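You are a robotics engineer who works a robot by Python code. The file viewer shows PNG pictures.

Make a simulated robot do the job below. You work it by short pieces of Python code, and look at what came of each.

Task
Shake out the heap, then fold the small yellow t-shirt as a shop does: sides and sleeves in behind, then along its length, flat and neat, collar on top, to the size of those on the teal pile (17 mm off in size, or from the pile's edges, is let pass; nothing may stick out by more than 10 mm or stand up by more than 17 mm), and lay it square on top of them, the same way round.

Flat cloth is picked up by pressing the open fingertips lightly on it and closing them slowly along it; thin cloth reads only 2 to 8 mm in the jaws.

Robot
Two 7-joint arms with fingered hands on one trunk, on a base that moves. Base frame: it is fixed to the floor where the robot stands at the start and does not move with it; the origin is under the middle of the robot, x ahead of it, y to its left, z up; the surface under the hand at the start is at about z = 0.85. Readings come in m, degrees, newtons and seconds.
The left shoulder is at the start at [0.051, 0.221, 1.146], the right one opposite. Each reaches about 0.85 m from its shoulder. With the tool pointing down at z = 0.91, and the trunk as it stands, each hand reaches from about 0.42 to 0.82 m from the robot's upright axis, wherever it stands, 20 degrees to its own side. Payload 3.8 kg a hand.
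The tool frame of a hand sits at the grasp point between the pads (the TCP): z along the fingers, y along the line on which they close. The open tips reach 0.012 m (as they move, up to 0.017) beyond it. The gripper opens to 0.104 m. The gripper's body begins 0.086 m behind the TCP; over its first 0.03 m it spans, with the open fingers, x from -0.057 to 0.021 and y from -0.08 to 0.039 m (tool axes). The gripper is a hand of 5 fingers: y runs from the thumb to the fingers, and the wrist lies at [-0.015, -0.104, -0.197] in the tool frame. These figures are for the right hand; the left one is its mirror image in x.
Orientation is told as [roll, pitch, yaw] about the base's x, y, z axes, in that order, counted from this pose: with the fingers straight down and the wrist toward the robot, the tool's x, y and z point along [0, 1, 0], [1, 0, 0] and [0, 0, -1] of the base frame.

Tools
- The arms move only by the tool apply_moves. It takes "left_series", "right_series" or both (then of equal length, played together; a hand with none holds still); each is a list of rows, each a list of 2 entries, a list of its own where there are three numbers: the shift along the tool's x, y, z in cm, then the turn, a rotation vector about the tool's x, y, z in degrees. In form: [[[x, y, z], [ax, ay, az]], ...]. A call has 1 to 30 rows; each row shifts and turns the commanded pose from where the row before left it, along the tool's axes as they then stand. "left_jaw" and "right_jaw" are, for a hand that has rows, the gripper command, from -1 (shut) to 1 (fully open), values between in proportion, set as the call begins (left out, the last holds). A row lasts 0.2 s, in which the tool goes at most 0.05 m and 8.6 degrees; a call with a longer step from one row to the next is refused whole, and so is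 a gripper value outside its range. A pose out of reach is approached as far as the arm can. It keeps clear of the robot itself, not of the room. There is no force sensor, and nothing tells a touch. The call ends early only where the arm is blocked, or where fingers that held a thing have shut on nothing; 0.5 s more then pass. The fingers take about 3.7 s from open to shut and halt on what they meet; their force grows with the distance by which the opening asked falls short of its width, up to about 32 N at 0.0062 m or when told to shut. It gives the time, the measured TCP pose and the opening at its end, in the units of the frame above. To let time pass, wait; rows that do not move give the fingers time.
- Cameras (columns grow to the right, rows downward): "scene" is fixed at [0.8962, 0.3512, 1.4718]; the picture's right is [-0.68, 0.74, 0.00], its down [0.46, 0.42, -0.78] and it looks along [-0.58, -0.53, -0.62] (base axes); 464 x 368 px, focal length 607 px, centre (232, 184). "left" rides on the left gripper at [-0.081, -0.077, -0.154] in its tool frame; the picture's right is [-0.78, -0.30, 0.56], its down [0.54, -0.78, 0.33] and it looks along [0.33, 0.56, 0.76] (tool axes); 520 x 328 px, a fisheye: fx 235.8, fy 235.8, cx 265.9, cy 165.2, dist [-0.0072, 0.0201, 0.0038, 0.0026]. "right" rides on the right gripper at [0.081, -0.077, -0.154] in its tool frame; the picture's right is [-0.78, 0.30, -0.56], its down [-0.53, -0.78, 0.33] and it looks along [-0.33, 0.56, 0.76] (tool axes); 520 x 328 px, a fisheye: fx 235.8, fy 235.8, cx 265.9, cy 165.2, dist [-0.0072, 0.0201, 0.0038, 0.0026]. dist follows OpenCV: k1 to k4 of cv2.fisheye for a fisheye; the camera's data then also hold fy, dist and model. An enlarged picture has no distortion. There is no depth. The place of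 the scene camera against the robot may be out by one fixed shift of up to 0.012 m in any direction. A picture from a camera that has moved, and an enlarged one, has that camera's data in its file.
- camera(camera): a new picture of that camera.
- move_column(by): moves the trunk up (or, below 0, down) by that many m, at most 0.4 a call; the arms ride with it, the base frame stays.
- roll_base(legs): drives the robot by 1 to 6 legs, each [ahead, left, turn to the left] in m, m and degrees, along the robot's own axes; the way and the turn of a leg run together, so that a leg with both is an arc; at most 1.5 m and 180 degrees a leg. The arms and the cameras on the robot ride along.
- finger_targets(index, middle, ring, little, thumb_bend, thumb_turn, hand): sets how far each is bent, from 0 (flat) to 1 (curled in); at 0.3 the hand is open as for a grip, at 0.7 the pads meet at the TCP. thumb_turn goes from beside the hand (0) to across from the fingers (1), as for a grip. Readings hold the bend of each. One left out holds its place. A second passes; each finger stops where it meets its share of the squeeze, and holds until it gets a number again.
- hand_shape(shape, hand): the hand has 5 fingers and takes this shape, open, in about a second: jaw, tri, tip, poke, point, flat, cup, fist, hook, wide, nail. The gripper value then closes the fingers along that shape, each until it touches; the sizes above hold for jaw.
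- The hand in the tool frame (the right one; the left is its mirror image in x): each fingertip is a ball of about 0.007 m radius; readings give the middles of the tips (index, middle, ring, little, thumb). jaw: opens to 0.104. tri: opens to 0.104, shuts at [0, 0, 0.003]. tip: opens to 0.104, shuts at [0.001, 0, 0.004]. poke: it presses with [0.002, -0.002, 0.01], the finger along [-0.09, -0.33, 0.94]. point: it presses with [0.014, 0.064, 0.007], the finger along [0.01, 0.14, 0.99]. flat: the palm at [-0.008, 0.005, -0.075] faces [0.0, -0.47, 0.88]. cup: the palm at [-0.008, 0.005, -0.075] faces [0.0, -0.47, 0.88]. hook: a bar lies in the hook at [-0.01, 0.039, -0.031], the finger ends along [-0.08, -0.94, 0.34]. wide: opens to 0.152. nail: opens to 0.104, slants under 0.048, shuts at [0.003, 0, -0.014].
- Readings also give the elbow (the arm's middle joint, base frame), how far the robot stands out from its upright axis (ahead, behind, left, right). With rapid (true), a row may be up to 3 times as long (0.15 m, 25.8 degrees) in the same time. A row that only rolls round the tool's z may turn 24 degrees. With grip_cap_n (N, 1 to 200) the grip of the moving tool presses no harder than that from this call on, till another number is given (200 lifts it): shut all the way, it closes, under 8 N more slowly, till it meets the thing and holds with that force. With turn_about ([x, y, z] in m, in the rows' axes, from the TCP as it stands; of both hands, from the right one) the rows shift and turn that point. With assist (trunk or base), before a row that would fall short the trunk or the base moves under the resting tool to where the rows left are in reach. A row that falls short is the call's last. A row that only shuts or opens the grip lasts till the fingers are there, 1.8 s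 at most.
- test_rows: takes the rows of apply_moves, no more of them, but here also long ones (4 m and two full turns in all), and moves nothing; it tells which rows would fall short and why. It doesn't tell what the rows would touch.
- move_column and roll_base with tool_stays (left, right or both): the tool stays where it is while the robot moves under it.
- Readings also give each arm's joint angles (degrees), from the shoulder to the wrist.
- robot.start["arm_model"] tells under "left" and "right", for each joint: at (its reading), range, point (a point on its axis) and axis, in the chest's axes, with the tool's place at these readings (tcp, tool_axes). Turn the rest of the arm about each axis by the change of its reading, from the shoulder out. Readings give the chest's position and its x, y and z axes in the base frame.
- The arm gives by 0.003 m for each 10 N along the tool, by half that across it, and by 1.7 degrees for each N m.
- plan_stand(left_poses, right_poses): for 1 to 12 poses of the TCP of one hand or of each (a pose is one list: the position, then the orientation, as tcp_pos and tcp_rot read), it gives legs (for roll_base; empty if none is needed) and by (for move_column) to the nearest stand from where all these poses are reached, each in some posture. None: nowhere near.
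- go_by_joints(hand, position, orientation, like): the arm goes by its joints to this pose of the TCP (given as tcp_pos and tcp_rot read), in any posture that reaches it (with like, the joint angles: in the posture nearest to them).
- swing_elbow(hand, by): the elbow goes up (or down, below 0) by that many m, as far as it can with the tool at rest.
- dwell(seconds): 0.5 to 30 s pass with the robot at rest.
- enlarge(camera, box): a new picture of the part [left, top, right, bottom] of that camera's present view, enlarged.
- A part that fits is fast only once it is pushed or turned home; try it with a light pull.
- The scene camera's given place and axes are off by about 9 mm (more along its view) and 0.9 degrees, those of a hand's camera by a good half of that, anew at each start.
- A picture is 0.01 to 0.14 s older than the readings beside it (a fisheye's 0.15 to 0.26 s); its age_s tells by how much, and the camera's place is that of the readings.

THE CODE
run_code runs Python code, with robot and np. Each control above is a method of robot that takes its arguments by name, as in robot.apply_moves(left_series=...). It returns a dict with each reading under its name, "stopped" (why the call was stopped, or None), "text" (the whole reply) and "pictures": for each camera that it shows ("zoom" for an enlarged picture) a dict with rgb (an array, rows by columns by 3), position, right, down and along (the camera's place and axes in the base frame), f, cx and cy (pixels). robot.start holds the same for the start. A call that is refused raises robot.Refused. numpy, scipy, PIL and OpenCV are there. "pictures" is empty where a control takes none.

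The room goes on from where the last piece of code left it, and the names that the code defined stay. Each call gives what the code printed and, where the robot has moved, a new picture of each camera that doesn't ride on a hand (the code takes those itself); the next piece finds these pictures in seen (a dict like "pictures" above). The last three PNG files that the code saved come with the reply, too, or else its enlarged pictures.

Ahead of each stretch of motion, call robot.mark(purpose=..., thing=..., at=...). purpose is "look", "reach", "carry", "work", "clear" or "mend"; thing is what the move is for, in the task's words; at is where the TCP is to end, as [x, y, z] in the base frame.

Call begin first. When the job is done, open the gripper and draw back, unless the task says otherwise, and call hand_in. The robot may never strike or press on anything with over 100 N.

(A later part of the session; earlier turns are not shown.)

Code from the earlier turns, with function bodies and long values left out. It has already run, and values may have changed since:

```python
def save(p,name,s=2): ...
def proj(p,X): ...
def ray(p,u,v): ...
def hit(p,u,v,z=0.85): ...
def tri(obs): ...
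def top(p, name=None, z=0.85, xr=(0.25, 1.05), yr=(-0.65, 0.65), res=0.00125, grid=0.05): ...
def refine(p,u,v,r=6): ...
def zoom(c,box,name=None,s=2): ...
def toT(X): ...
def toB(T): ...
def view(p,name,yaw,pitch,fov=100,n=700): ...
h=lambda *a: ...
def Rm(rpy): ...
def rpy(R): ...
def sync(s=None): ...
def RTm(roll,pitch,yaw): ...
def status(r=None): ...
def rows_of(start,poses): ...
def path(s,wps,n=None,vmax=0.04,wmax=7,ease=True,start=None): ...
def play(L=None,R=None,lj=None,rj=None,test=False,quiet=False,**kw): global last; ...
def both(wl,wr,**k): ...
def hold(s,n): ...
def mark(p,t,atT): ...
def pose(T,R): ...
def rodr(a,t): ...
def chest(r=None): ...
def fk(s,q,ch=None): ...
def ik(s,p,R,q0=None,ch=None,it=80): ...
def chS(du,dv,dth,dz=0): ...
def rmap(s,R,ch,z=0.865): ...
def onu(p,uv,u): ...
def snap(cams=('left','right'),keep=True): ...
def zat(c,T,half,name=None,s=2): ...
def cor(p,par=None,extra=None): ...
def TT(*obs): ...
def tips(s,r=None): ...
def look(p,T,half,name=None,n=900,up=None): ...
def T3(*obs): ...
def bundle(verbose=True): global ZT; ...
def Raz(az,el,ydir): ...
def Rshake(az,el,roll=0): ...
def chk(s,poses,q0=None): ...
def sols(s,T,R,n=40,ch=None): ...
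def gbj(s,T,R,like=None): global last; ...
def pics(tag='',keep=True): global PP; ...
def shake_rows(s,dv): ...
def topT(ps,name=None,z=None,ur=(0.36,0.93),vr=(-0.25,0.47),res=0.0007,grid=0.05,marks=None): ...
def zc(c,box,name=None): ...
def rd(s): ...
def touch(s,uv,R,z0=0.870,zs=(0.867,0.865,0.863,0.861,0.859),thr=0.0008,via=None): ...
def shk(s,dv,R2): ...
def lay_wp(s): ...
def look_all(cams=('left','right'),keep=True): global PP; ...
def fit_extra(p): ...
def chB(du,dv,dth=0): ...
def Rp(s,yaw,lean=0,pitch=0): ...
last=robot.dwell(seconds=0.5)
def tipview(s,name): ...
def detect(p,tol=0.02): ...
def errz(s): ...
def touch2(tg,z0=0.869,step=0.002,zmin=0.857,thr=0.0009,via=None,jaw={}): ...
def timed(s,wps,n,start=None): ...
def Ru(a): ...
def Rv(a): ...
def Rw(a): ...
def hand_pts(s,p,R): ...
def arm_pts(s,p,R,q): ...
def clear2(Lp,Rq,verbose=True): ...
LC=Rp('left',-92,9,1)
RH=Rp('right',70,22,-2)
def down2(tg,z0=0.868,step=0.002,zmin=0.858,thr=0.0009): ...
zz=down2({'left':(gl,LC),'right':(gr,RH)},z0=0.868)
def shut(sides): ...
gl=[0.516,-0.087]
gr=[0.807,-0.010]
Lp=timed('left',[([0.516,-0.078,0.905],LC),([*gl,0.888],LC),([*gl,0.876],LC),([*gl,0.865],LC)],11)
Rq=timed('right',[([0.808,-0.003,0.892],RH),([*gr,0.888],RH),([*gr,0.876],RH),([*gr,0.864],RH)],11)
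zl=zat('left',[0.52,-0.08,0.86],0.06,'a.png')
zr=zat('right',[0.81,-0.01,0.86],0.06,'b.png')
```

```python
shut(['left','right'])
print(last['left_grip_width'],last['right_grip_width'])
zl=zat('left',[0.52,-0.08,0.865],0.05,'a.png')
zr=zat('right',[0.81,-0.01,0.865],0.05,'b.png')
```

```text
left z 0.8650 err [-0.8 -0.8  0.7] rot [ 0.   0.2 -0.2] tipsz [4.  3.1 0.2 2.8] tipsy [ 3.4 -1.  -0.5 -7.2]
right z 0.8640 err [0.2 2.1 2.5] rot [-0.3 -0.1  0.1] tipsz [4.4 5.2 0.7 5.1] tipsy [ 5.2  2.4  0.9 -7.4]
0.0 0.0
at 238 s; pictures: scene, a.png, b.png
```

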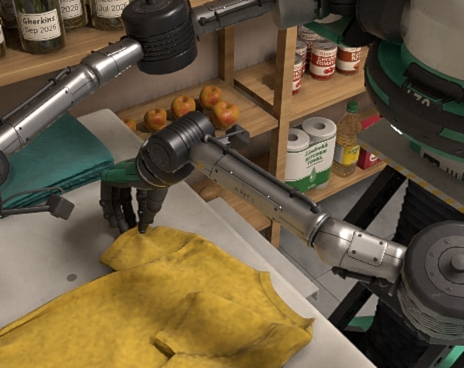

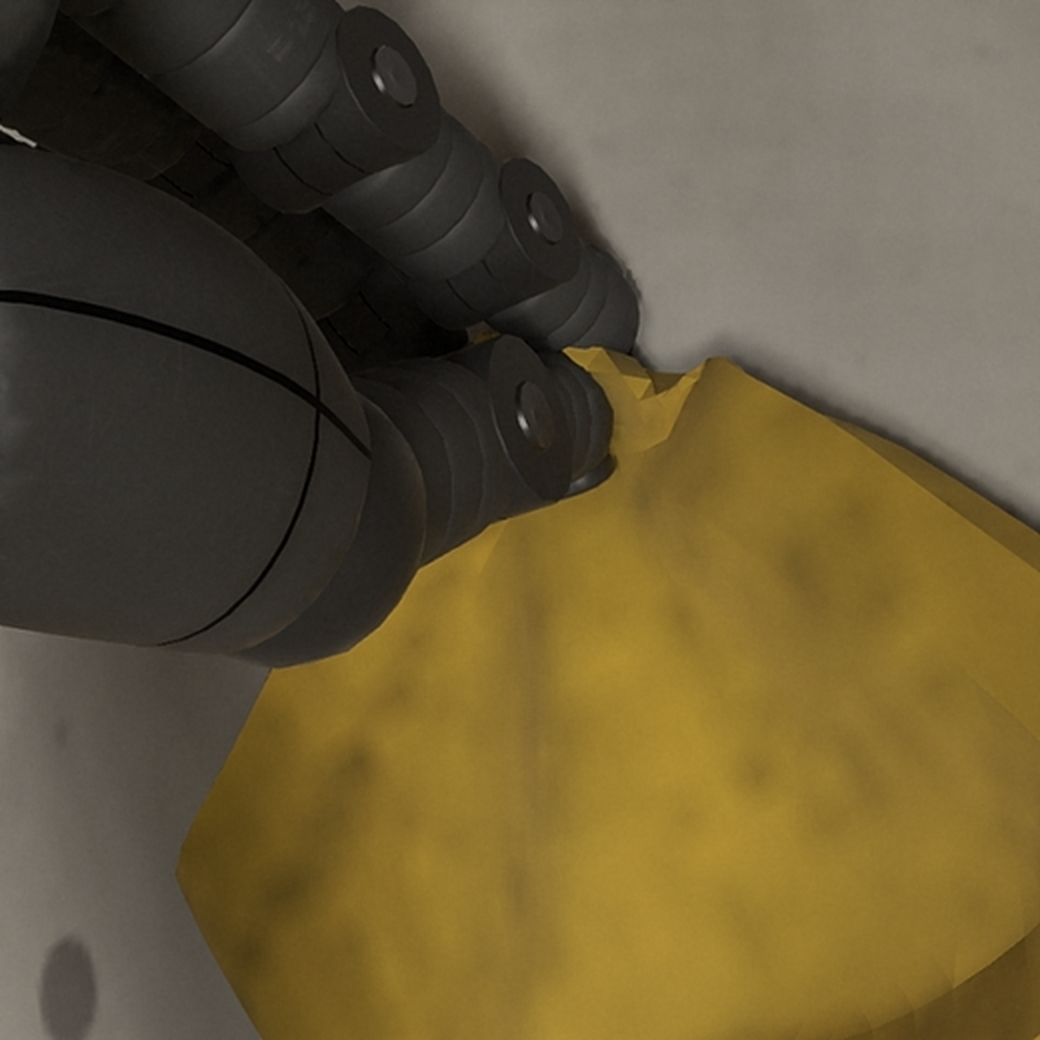

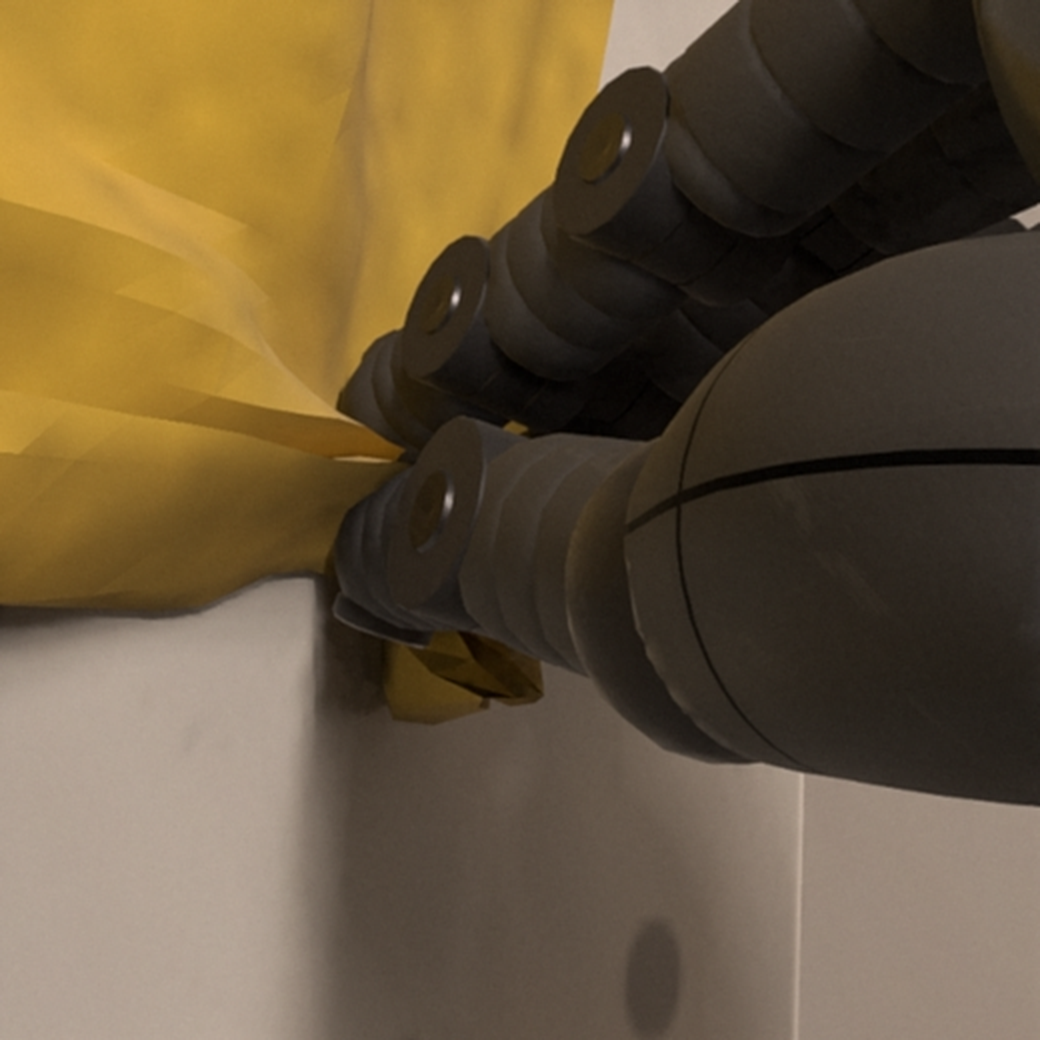

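```python
mark('work','right side of the yellow t-shirt (fold it in)',[0.81,0.085,0.879])
Lp,Rq=both([([0.516,-0.08,0.89],LC),([0.517,-0.045,0.935],LC),([0.518,0.0,0.96],LC)],[([0.807,-0.006,0.877],RH),([0.808,0.006,0.892],RH),([0.808,0.022,0.90],RH)],vmax=0.02)
play(L=Lp,R=Rq)
zl=zat('left',[0.54,0.06,0.88],0.16,'a.png')
zr=zat('right',[0.76,0.07,0.87],0.14,'b.png')
zs=zc('scene',[0,170,350,368],'c.png')
```

```text
left T [ 5.177e-01 -5.000e-04  9.605e-01] rotT [  9.2   1.  -91.9] err [-0.3 -0.5  0.5] w 0.0 q [80.4, 17.4, -69.2, 100.2, 76.7, -70.5, -17.6] elb [0.41 0.4  1.07]
right T [0.8077 0.0237 0.8989] rotT [-21.9  -2.   70. ] err [-0.3  1.7 -1.1] w 0.0 q [89.0, 22.2, -82.8, 49.7, 98.0, -45.9, -57.1] elb [ 0.41 -0.18  1.1 ]
t 240.7 stopped None
at 241 s; pictures: scene, a.png, b.png, c.png
```

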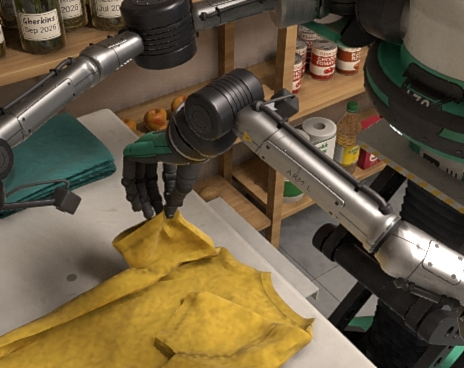

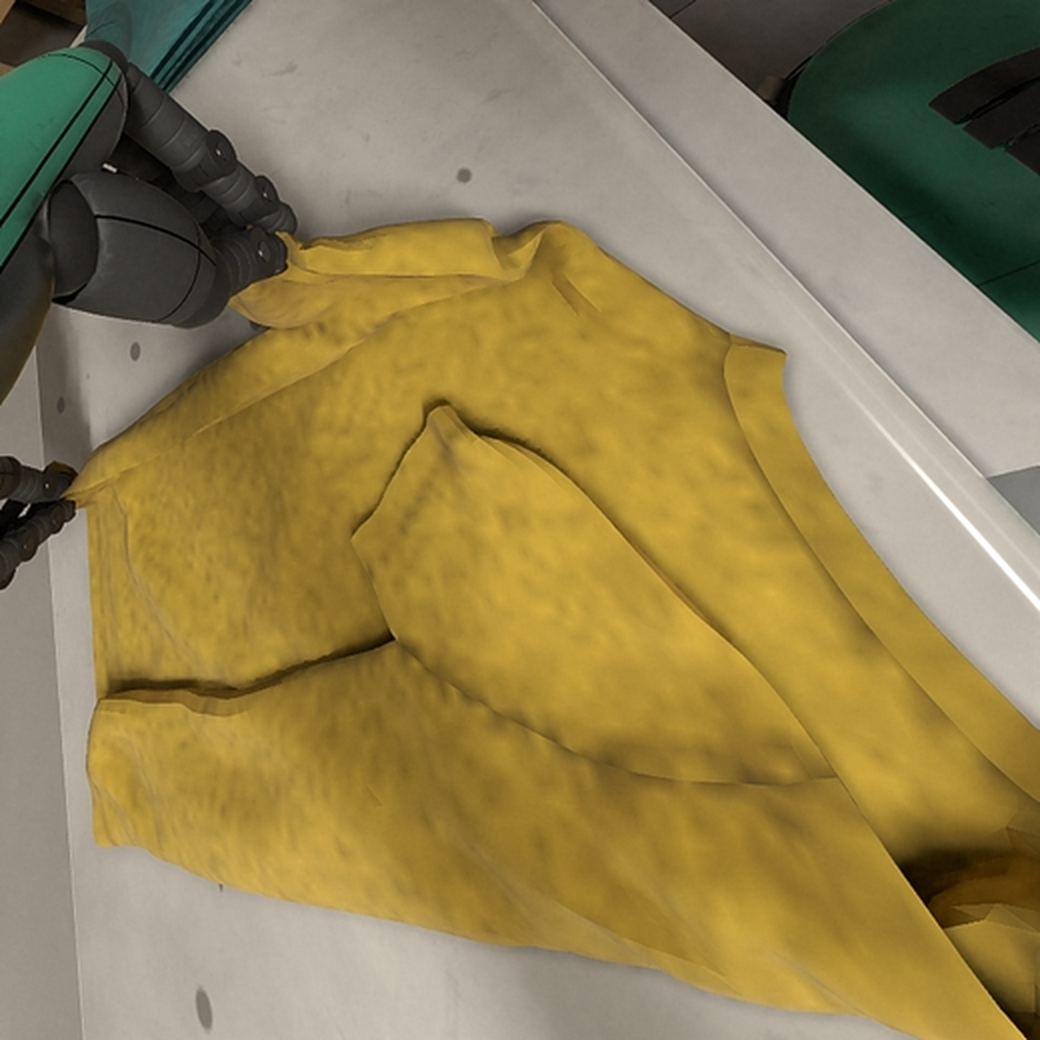

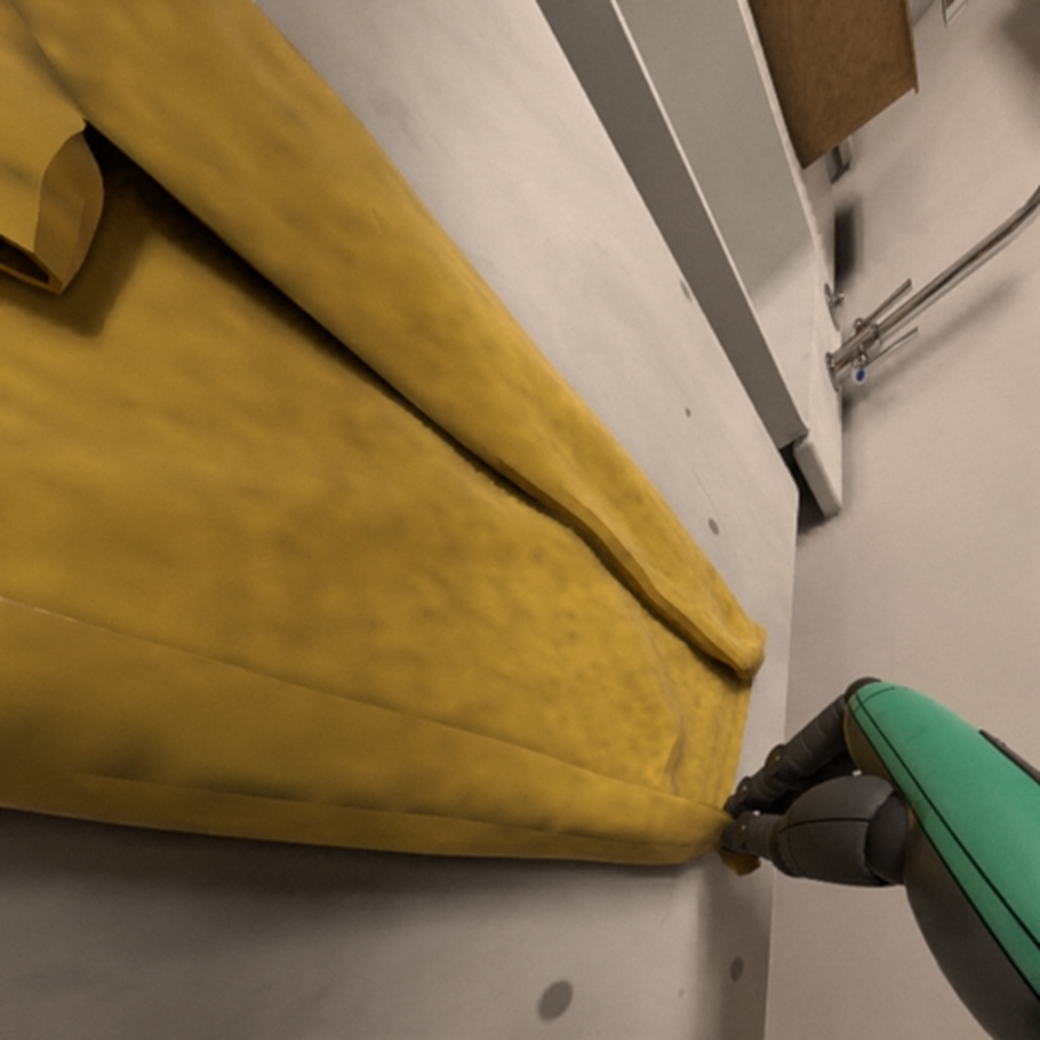

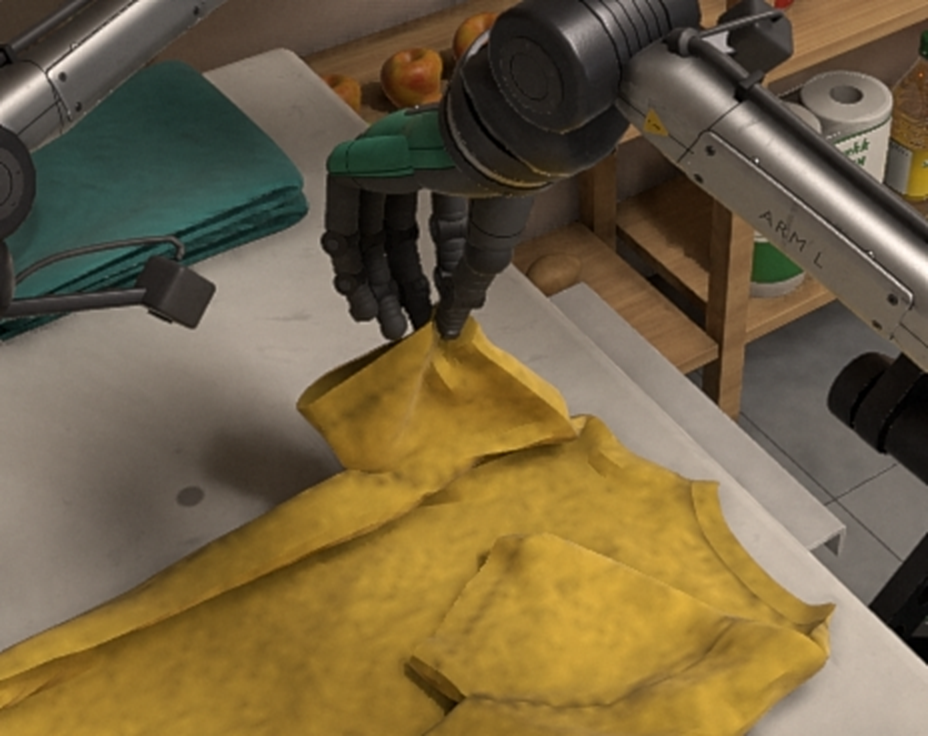

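```python
Lp,Rq=both([([0.519,0.02,0.982],LC),([0.52,0.05,0.993],LC)],[([0.808,0.032,0.905],RH),([0.808,0.044,0.907],Rp('right',73,23,0))],vmax=0.015)
play(L=Lp,R=Rq)
zl=zat('left',[0.54,0.10,0.88],0.17,'a.png')
zr=zat('right',[0.74,0.09,0.87],0.16,'b.png')
topT([zr,zl],'c.png',z=0.861,ur=(0.38,0.90),vr=(-0.08,0.30),res=0.0005,grid=0.02);
```

```text
left T [0.5199 0.0499 0.9932] rotT [  9.2   1.  -91.9] err [-0.1 -0.1  0.2] w 0.0 q [81.2, 25.0, -64.1, 105.5, 82.2, -74.6, -19.8] elb [0.4  0.44 1.08]
right T [0.808  0.0457 0.9063] rotT [-22.8  -0.1  73.1] err [-0.   1.7 -0.7] w 0.0 q [90.1, 18.4, -82.6, 46.9, 97.3, -48.1, -59.2] elb [ 0.41 -0.16  1.11]
t 242.6 stopped None
at 243 s; pictures: scene, a.png, b.png, c.png
```

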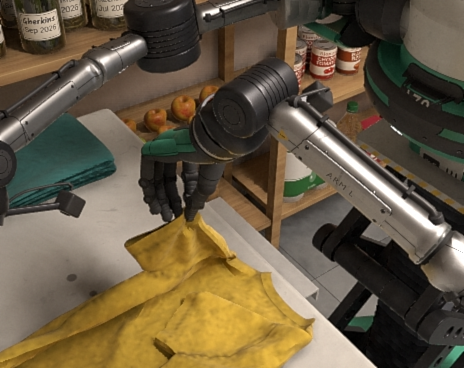

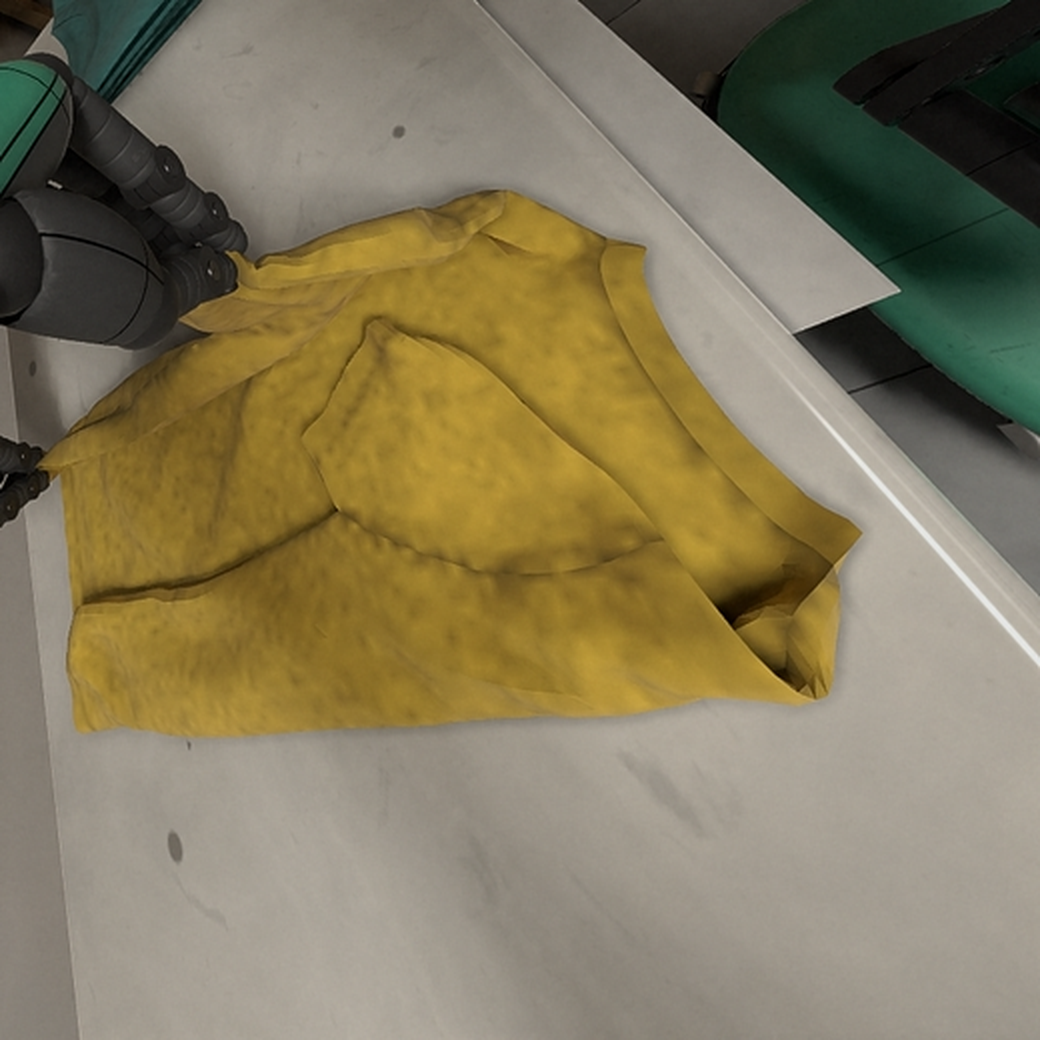

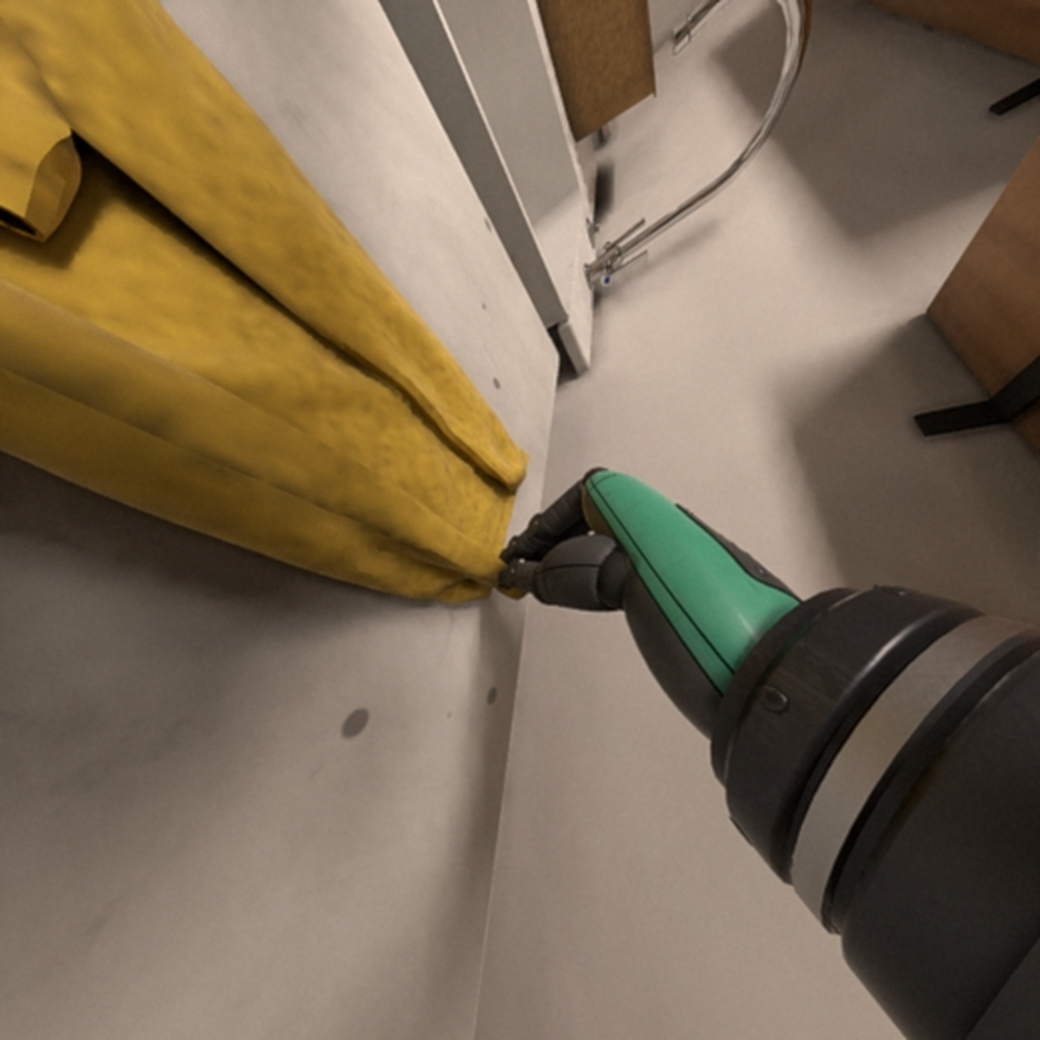

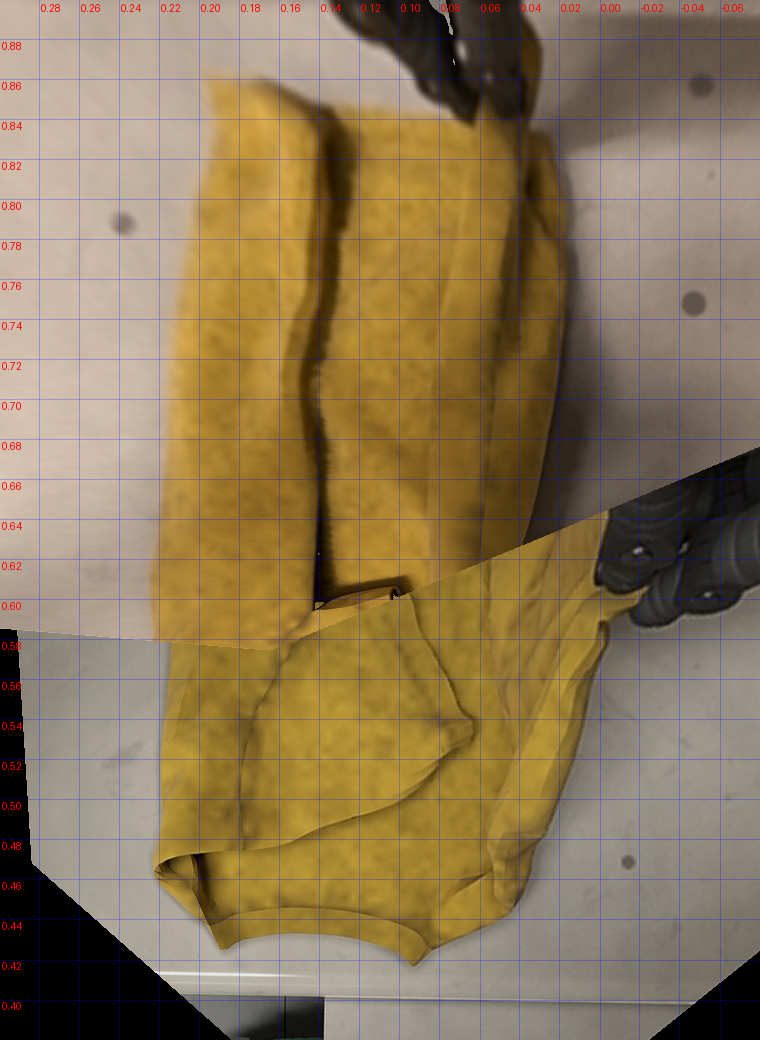

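```python
LC2=Rp('left',-92,8,10); RH2=Rp('right',76,24,3)
Lp,Rq=both([([0.522,0.10,0.975],LC),([0.525,0.145,0.935],Rp('left',-92,8,6)),([0.526,0.162,0.90],LC2)],[([0.809,0.055,0.90],RH2),([0.81,0.063,0.892],RH2),([0.811,0.068,0.884],RH2)],vmax=0.02)
clear2(Lp,Rq)
play(L=Lp,R=Rq)
zl=zat('left',[0.53,0.11,0.87],0.16,'a.png')
zr=zat('right',[0.74,0.09,0.87],0.16,'b.png')
zs=zc('scene',[0,170,350,368])
topT([zr,zl,zs],'c.png',z=0.861,ur=(0.38,0.90),vr=(-0.08,0.30),res=0.0005,grid=0.02);
```

```text
min gap (np.float64(0.062), 4, 17, 0, np.float64(0.0), np.float64(0.0), np.float64(-0.16)) worst ik 0.0 0.0 r elbow min v -0.16 q [ 73.  41. -67. 111.  80. -75. -31.] [ 89.  12. -83.  39.  97. -48. -64.]
left T [0.5258 0.1622 0.8996] rotT [  8.   10.1 -91.9] err [-0.2  0.2 -0.4] w 0.0 q [72.8, 40.6, -67.3, 110.9, 80.4, -74.5, -30.6] elb [0.35 0.51 1.05]
right T [0.8115 0.0692 0.8825] rotT [-24.    3.   76.1] err [ 0.5  1.2 -1.5] w 0.0 q [88.6, 11.2, -82.6, 38.4, 96.5, -48.4, -64.7] elb [ 0.42 -0.13  1.1 ]
t 245.5 stopped None
at 246 s; pictures: scene, a.png, b.png, c.png
```

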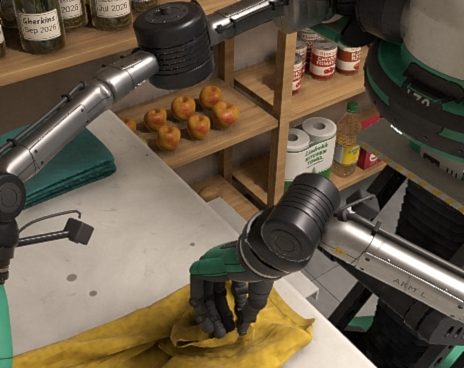

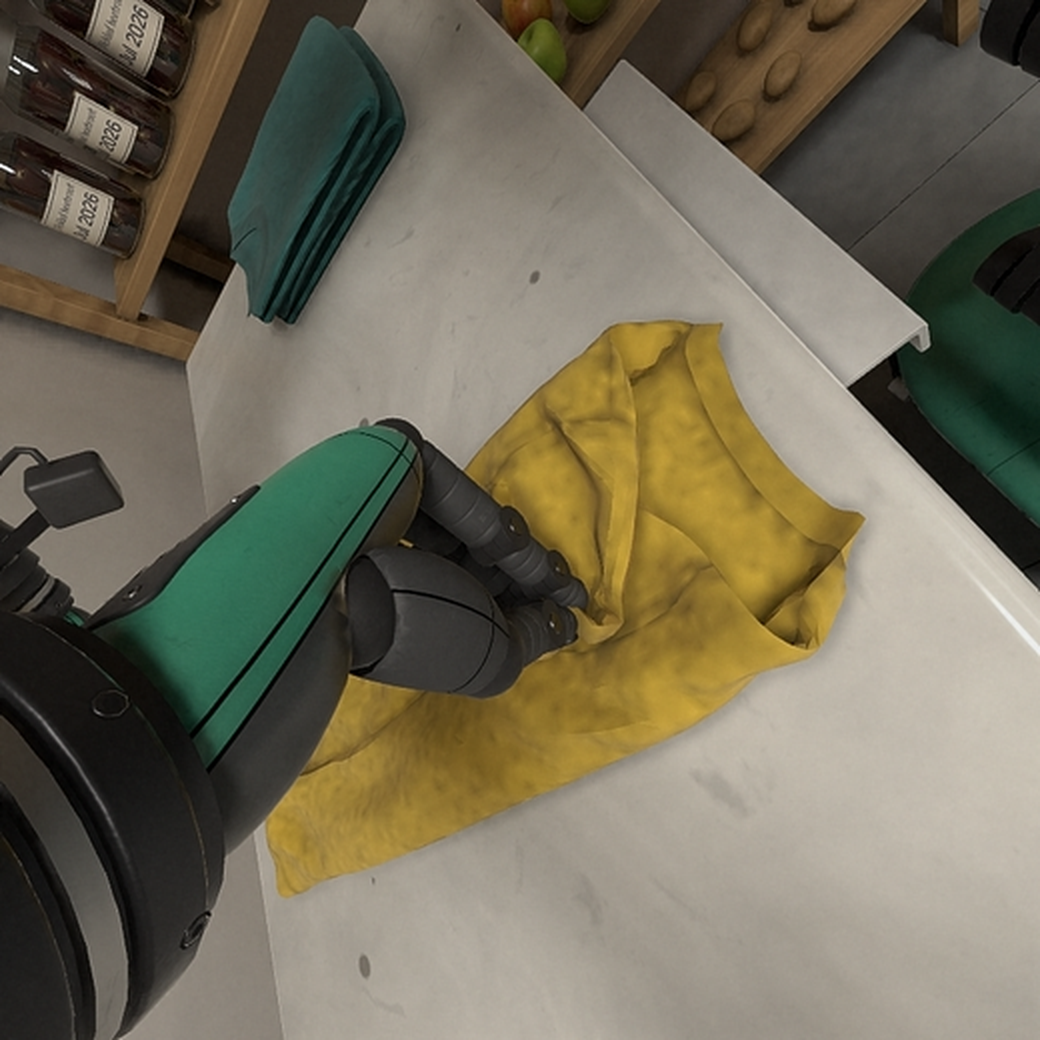

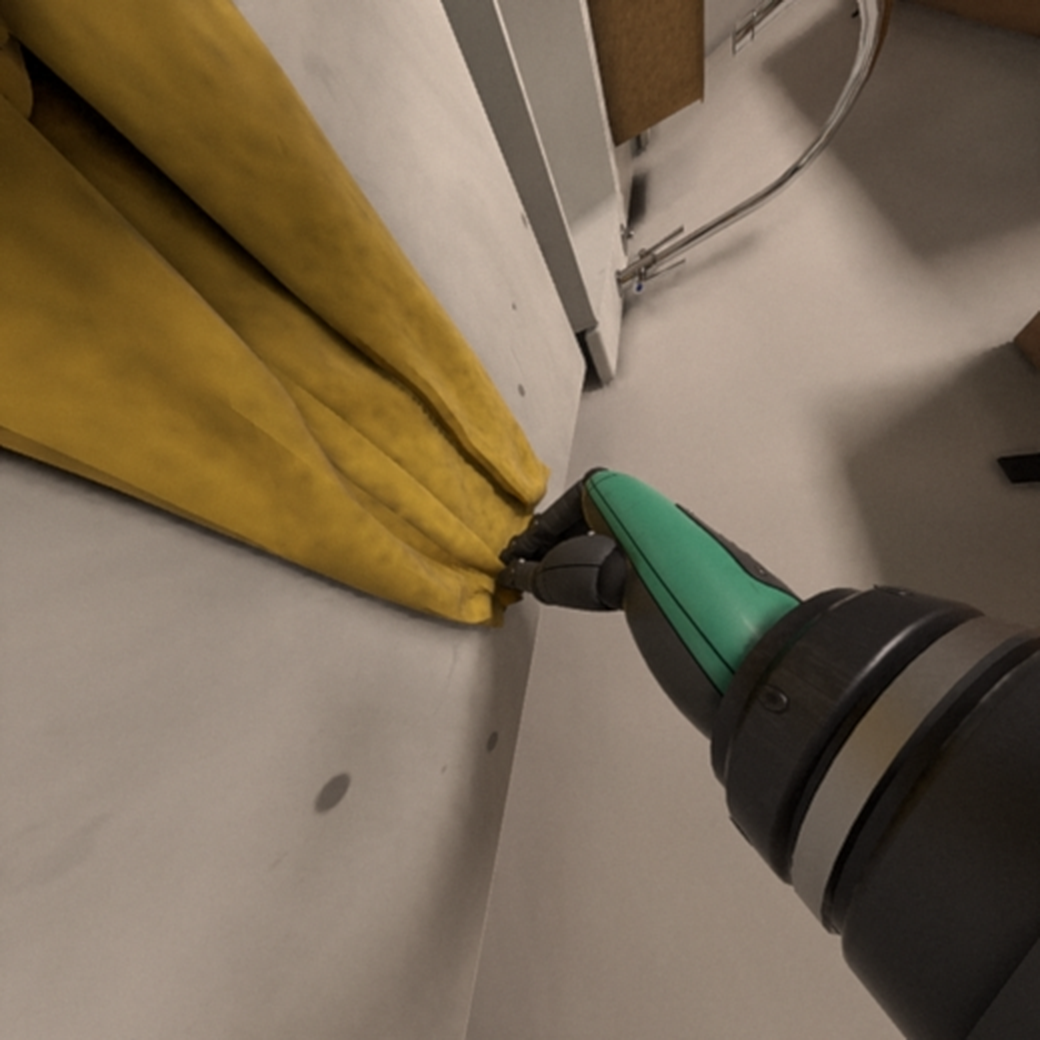

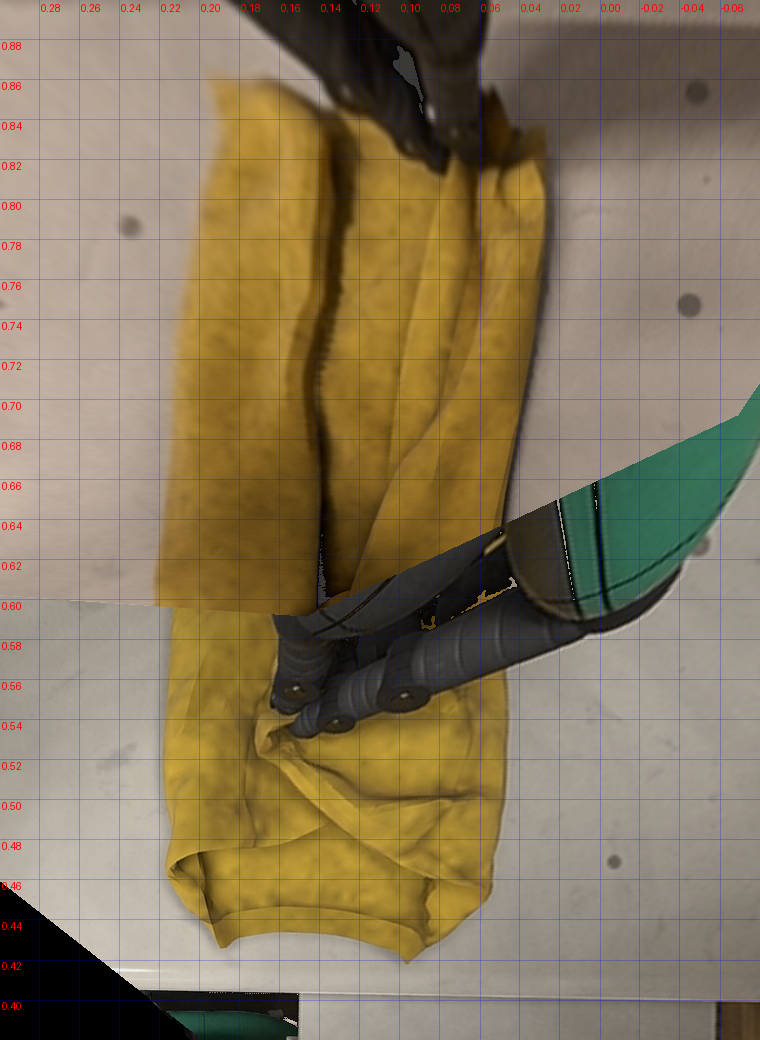

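```python
LC2=Rp('left',-86,8,4); RH2=Rp('right',80,25,10)
Lp,Rq=both([([0.516,0.157,0.893],LC2),([0.513,0.153,0.884],LC2)],[([0.812,0.068,0.881],RH2)],vmax=0.01,wmax=4)
r=play(L=Lp,R=Rq,test=True)
if 'every row' in r['text']:
    play(L=Lp,R=Rq)
    zl=zat('left',[0.50,0.11,0.87],0.11,'a.png')
    zr=zat('right',[0.78,0.06,0.87],0.07,'b.png')
    zs=zc('scene',[60,250,330,368],'c.png')
```

```text
every row is in reach
left fingertips at the last pose, as now bent (base frame): [[0.525, 0.053, 0.878], [0.544, 0.055, 0.881], [0.56, 0.053, 0.888], [0.572, 0.048, 0.901], [0.534, 0.06, 0.882]]
right fingertips at the last pose, as now bent (base frame): [[0.808, -0.075, 0.871], [0.822, -0.084, 0.88], [0.835, -0.088, 0.891], [0.845, -0.086, 0.908], [0.809, -0.088, 0.876]]
left T [0.5125 0.1523 0.8836] rotT [  7.9   3.7 -86.2] err [-0.5 -0.7 -0.4] w 0.0 q [67.4, 44.2, -66.4, 115.7, 76.8, -66.5, -24.5] elb [0.33 0.53 1.04]
right T [0.8121 0.0697 0.88  ] rotT [-25.    9.9  80.1] err [ 0.1  1.7 -1. ] w 0.0 q [90.1, 5.2, -83.6, 29.9, 95.3, -53.1, -71.1] elb [ 0.42 -0.1   1.11]
t 247.2 stopped None
at 247 s; pictures: scene, a.png, b.png, c.png
```

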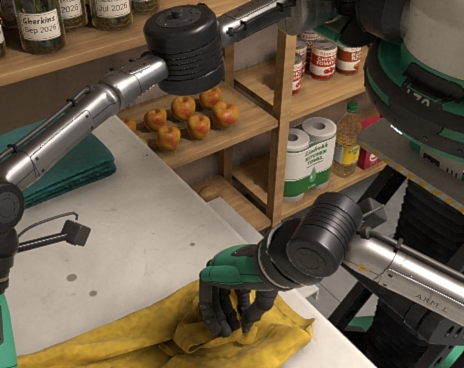

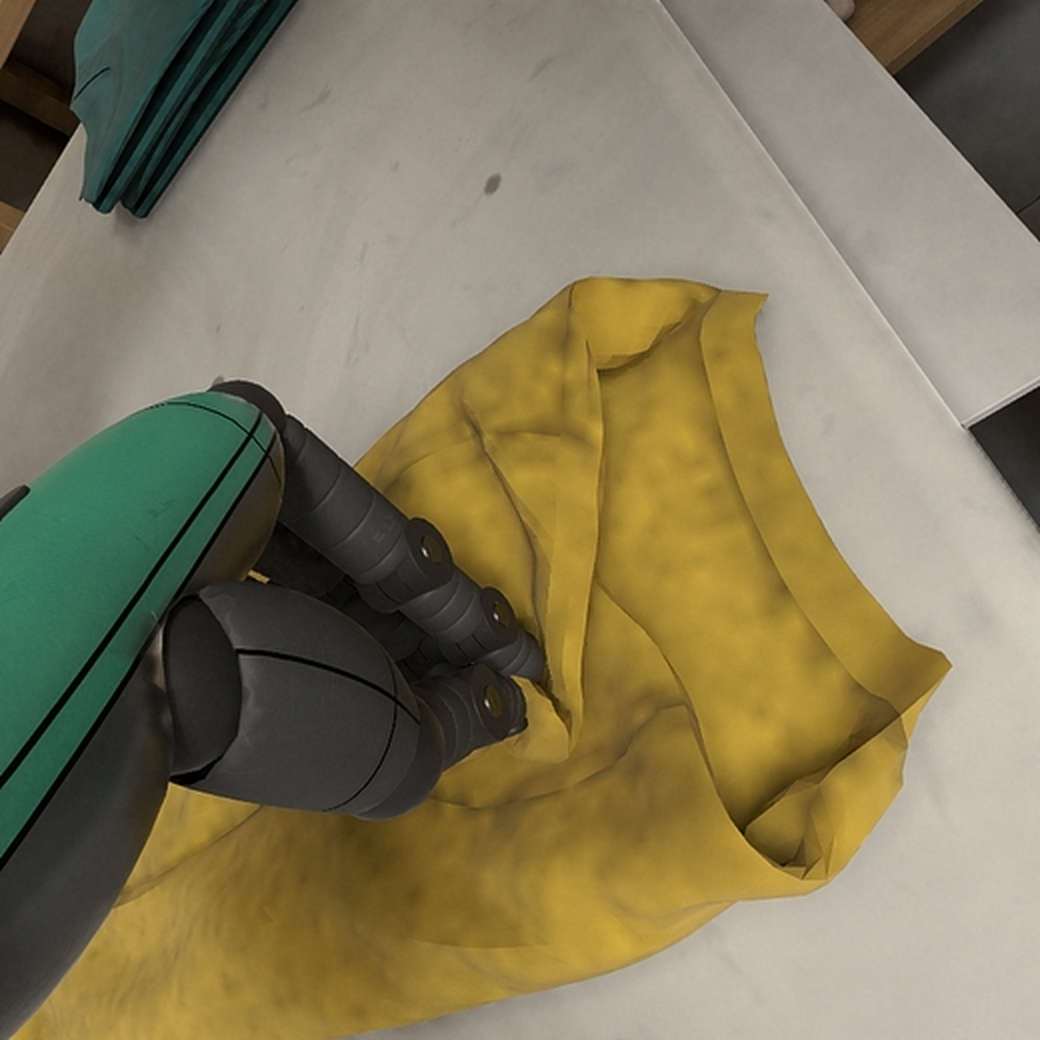

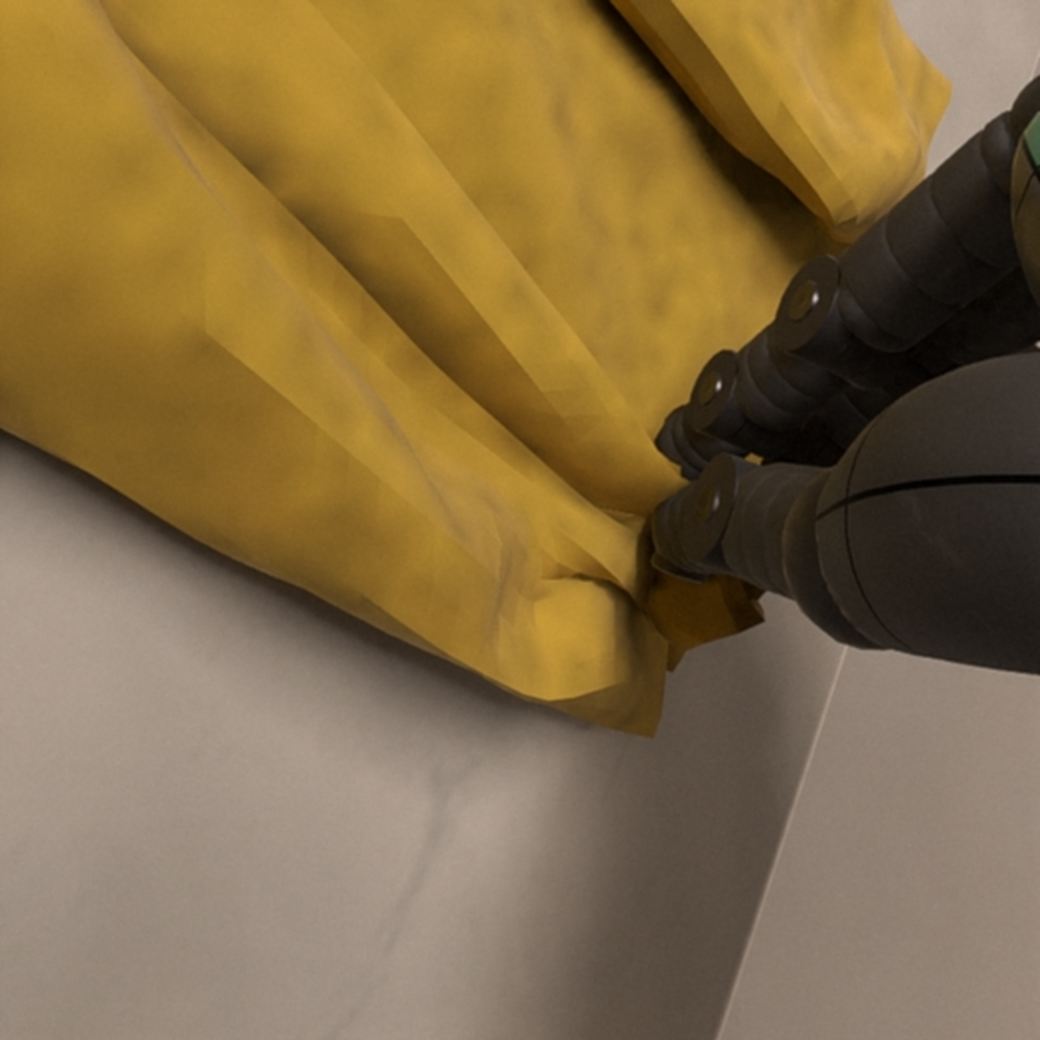

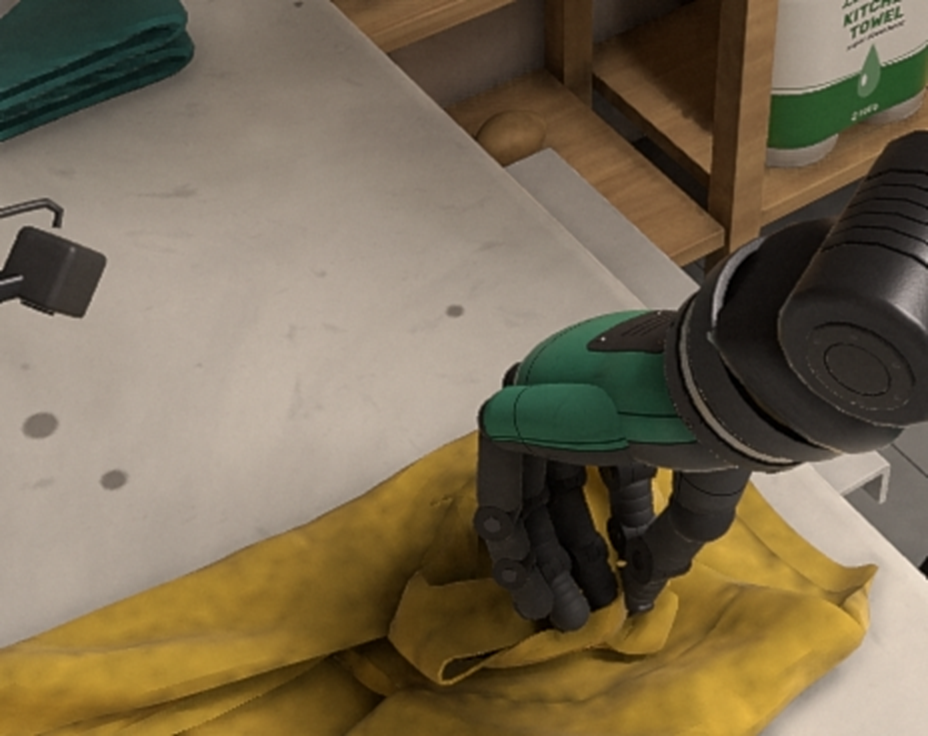

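```python
mark('clear','right side of the yellow t-shirt',[0.66,-0.09,1.0])
La=Rp('left',-86,6,12); Ra=Rp('right',78,25,0)
Lp=timed('left',[([0.513,0.166,0.887],La),([0.514,0.181,0.889],La),([0.515,0.196,0.891],La)],7)
Rq=timed('right',[([0.812,0.078,0.880],Rp('right',79,25,5)),([0.812,0.088,0.880],Ra),([0.812,0.098,0.881],Ra)],7)
play(L=hold('left',1)+Lp,R=hold('right',1)+Rq,lj=-0.4,rj=-0.4,quiet=True)
print(rd('left'));print(rd('right'))
Lp,Rq=both([([0.516,0.205,0.92],La),([0.56,0.30,0.99],Rp('left',-62,5,0))],[([0.808,0.10,0.912],Ra),([0.66,-0.04,0.99],Rp('right',62,8,-4))],vmax=0.035)
clear2(Lp,Rq)
play(L=Lp,R=Rq)
PP=snap(('left','right'),keep=False); save(PP['left'],'b.png'); save(PP['right'],'c.png')
zs=zc('scene',[0,170,350,368],'a.png')
```

```text
z 0.8910 err [-0.1 -0.8 -0.3] rot [-0.3  0.1  0.2] tipsz [ 4.2  4.9 -0.8  2.7] tipsy [ 23.6  23.   22.  -24.3]
z 0.8810 err [-0.6  1.8 -1.9] rot [0.1 0.2 0. ] tipsz [ 3.9  3.9 -0.7  3.1] tipsy [ 23.   22.9  23.  -24.7]
min gap (np.float64(0.107), 6, 11, 0, np.float64(0.0), np.float64(0.0), np.float64(-0.12)) worst ik 0.0 0.0 r elbow min v -0.32 q [ 71.  65. -52. 115.  92. -70. -18.] [ 98.  55. -85.  94. 101. -55. -28.]
left T [0.5598 0.2999 0.9896] rotT [  5.1  -0.3 -62. ] err [-0.2 -0.1 -0.4] w 0.0326 q [71.7, 65.6, -52.7, 115.5, 91.9, -69.0, -18.1] elb [0.27 0.6  1.1 ]
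right T [ 0.6595 -0.0387  0.9887] rotT [-8.  -4.3 62. ] err [-0.5  1.3 -1.3] w 0.0326 q [98.1, 55.1, -84.8, 94.7, 100.9, -54.4, -27.8] elb [ 0.32 -0.32  1.15]
t 252.2 stopped None
at 252 s; pictures: scene, b.png, c.png, a.png
```

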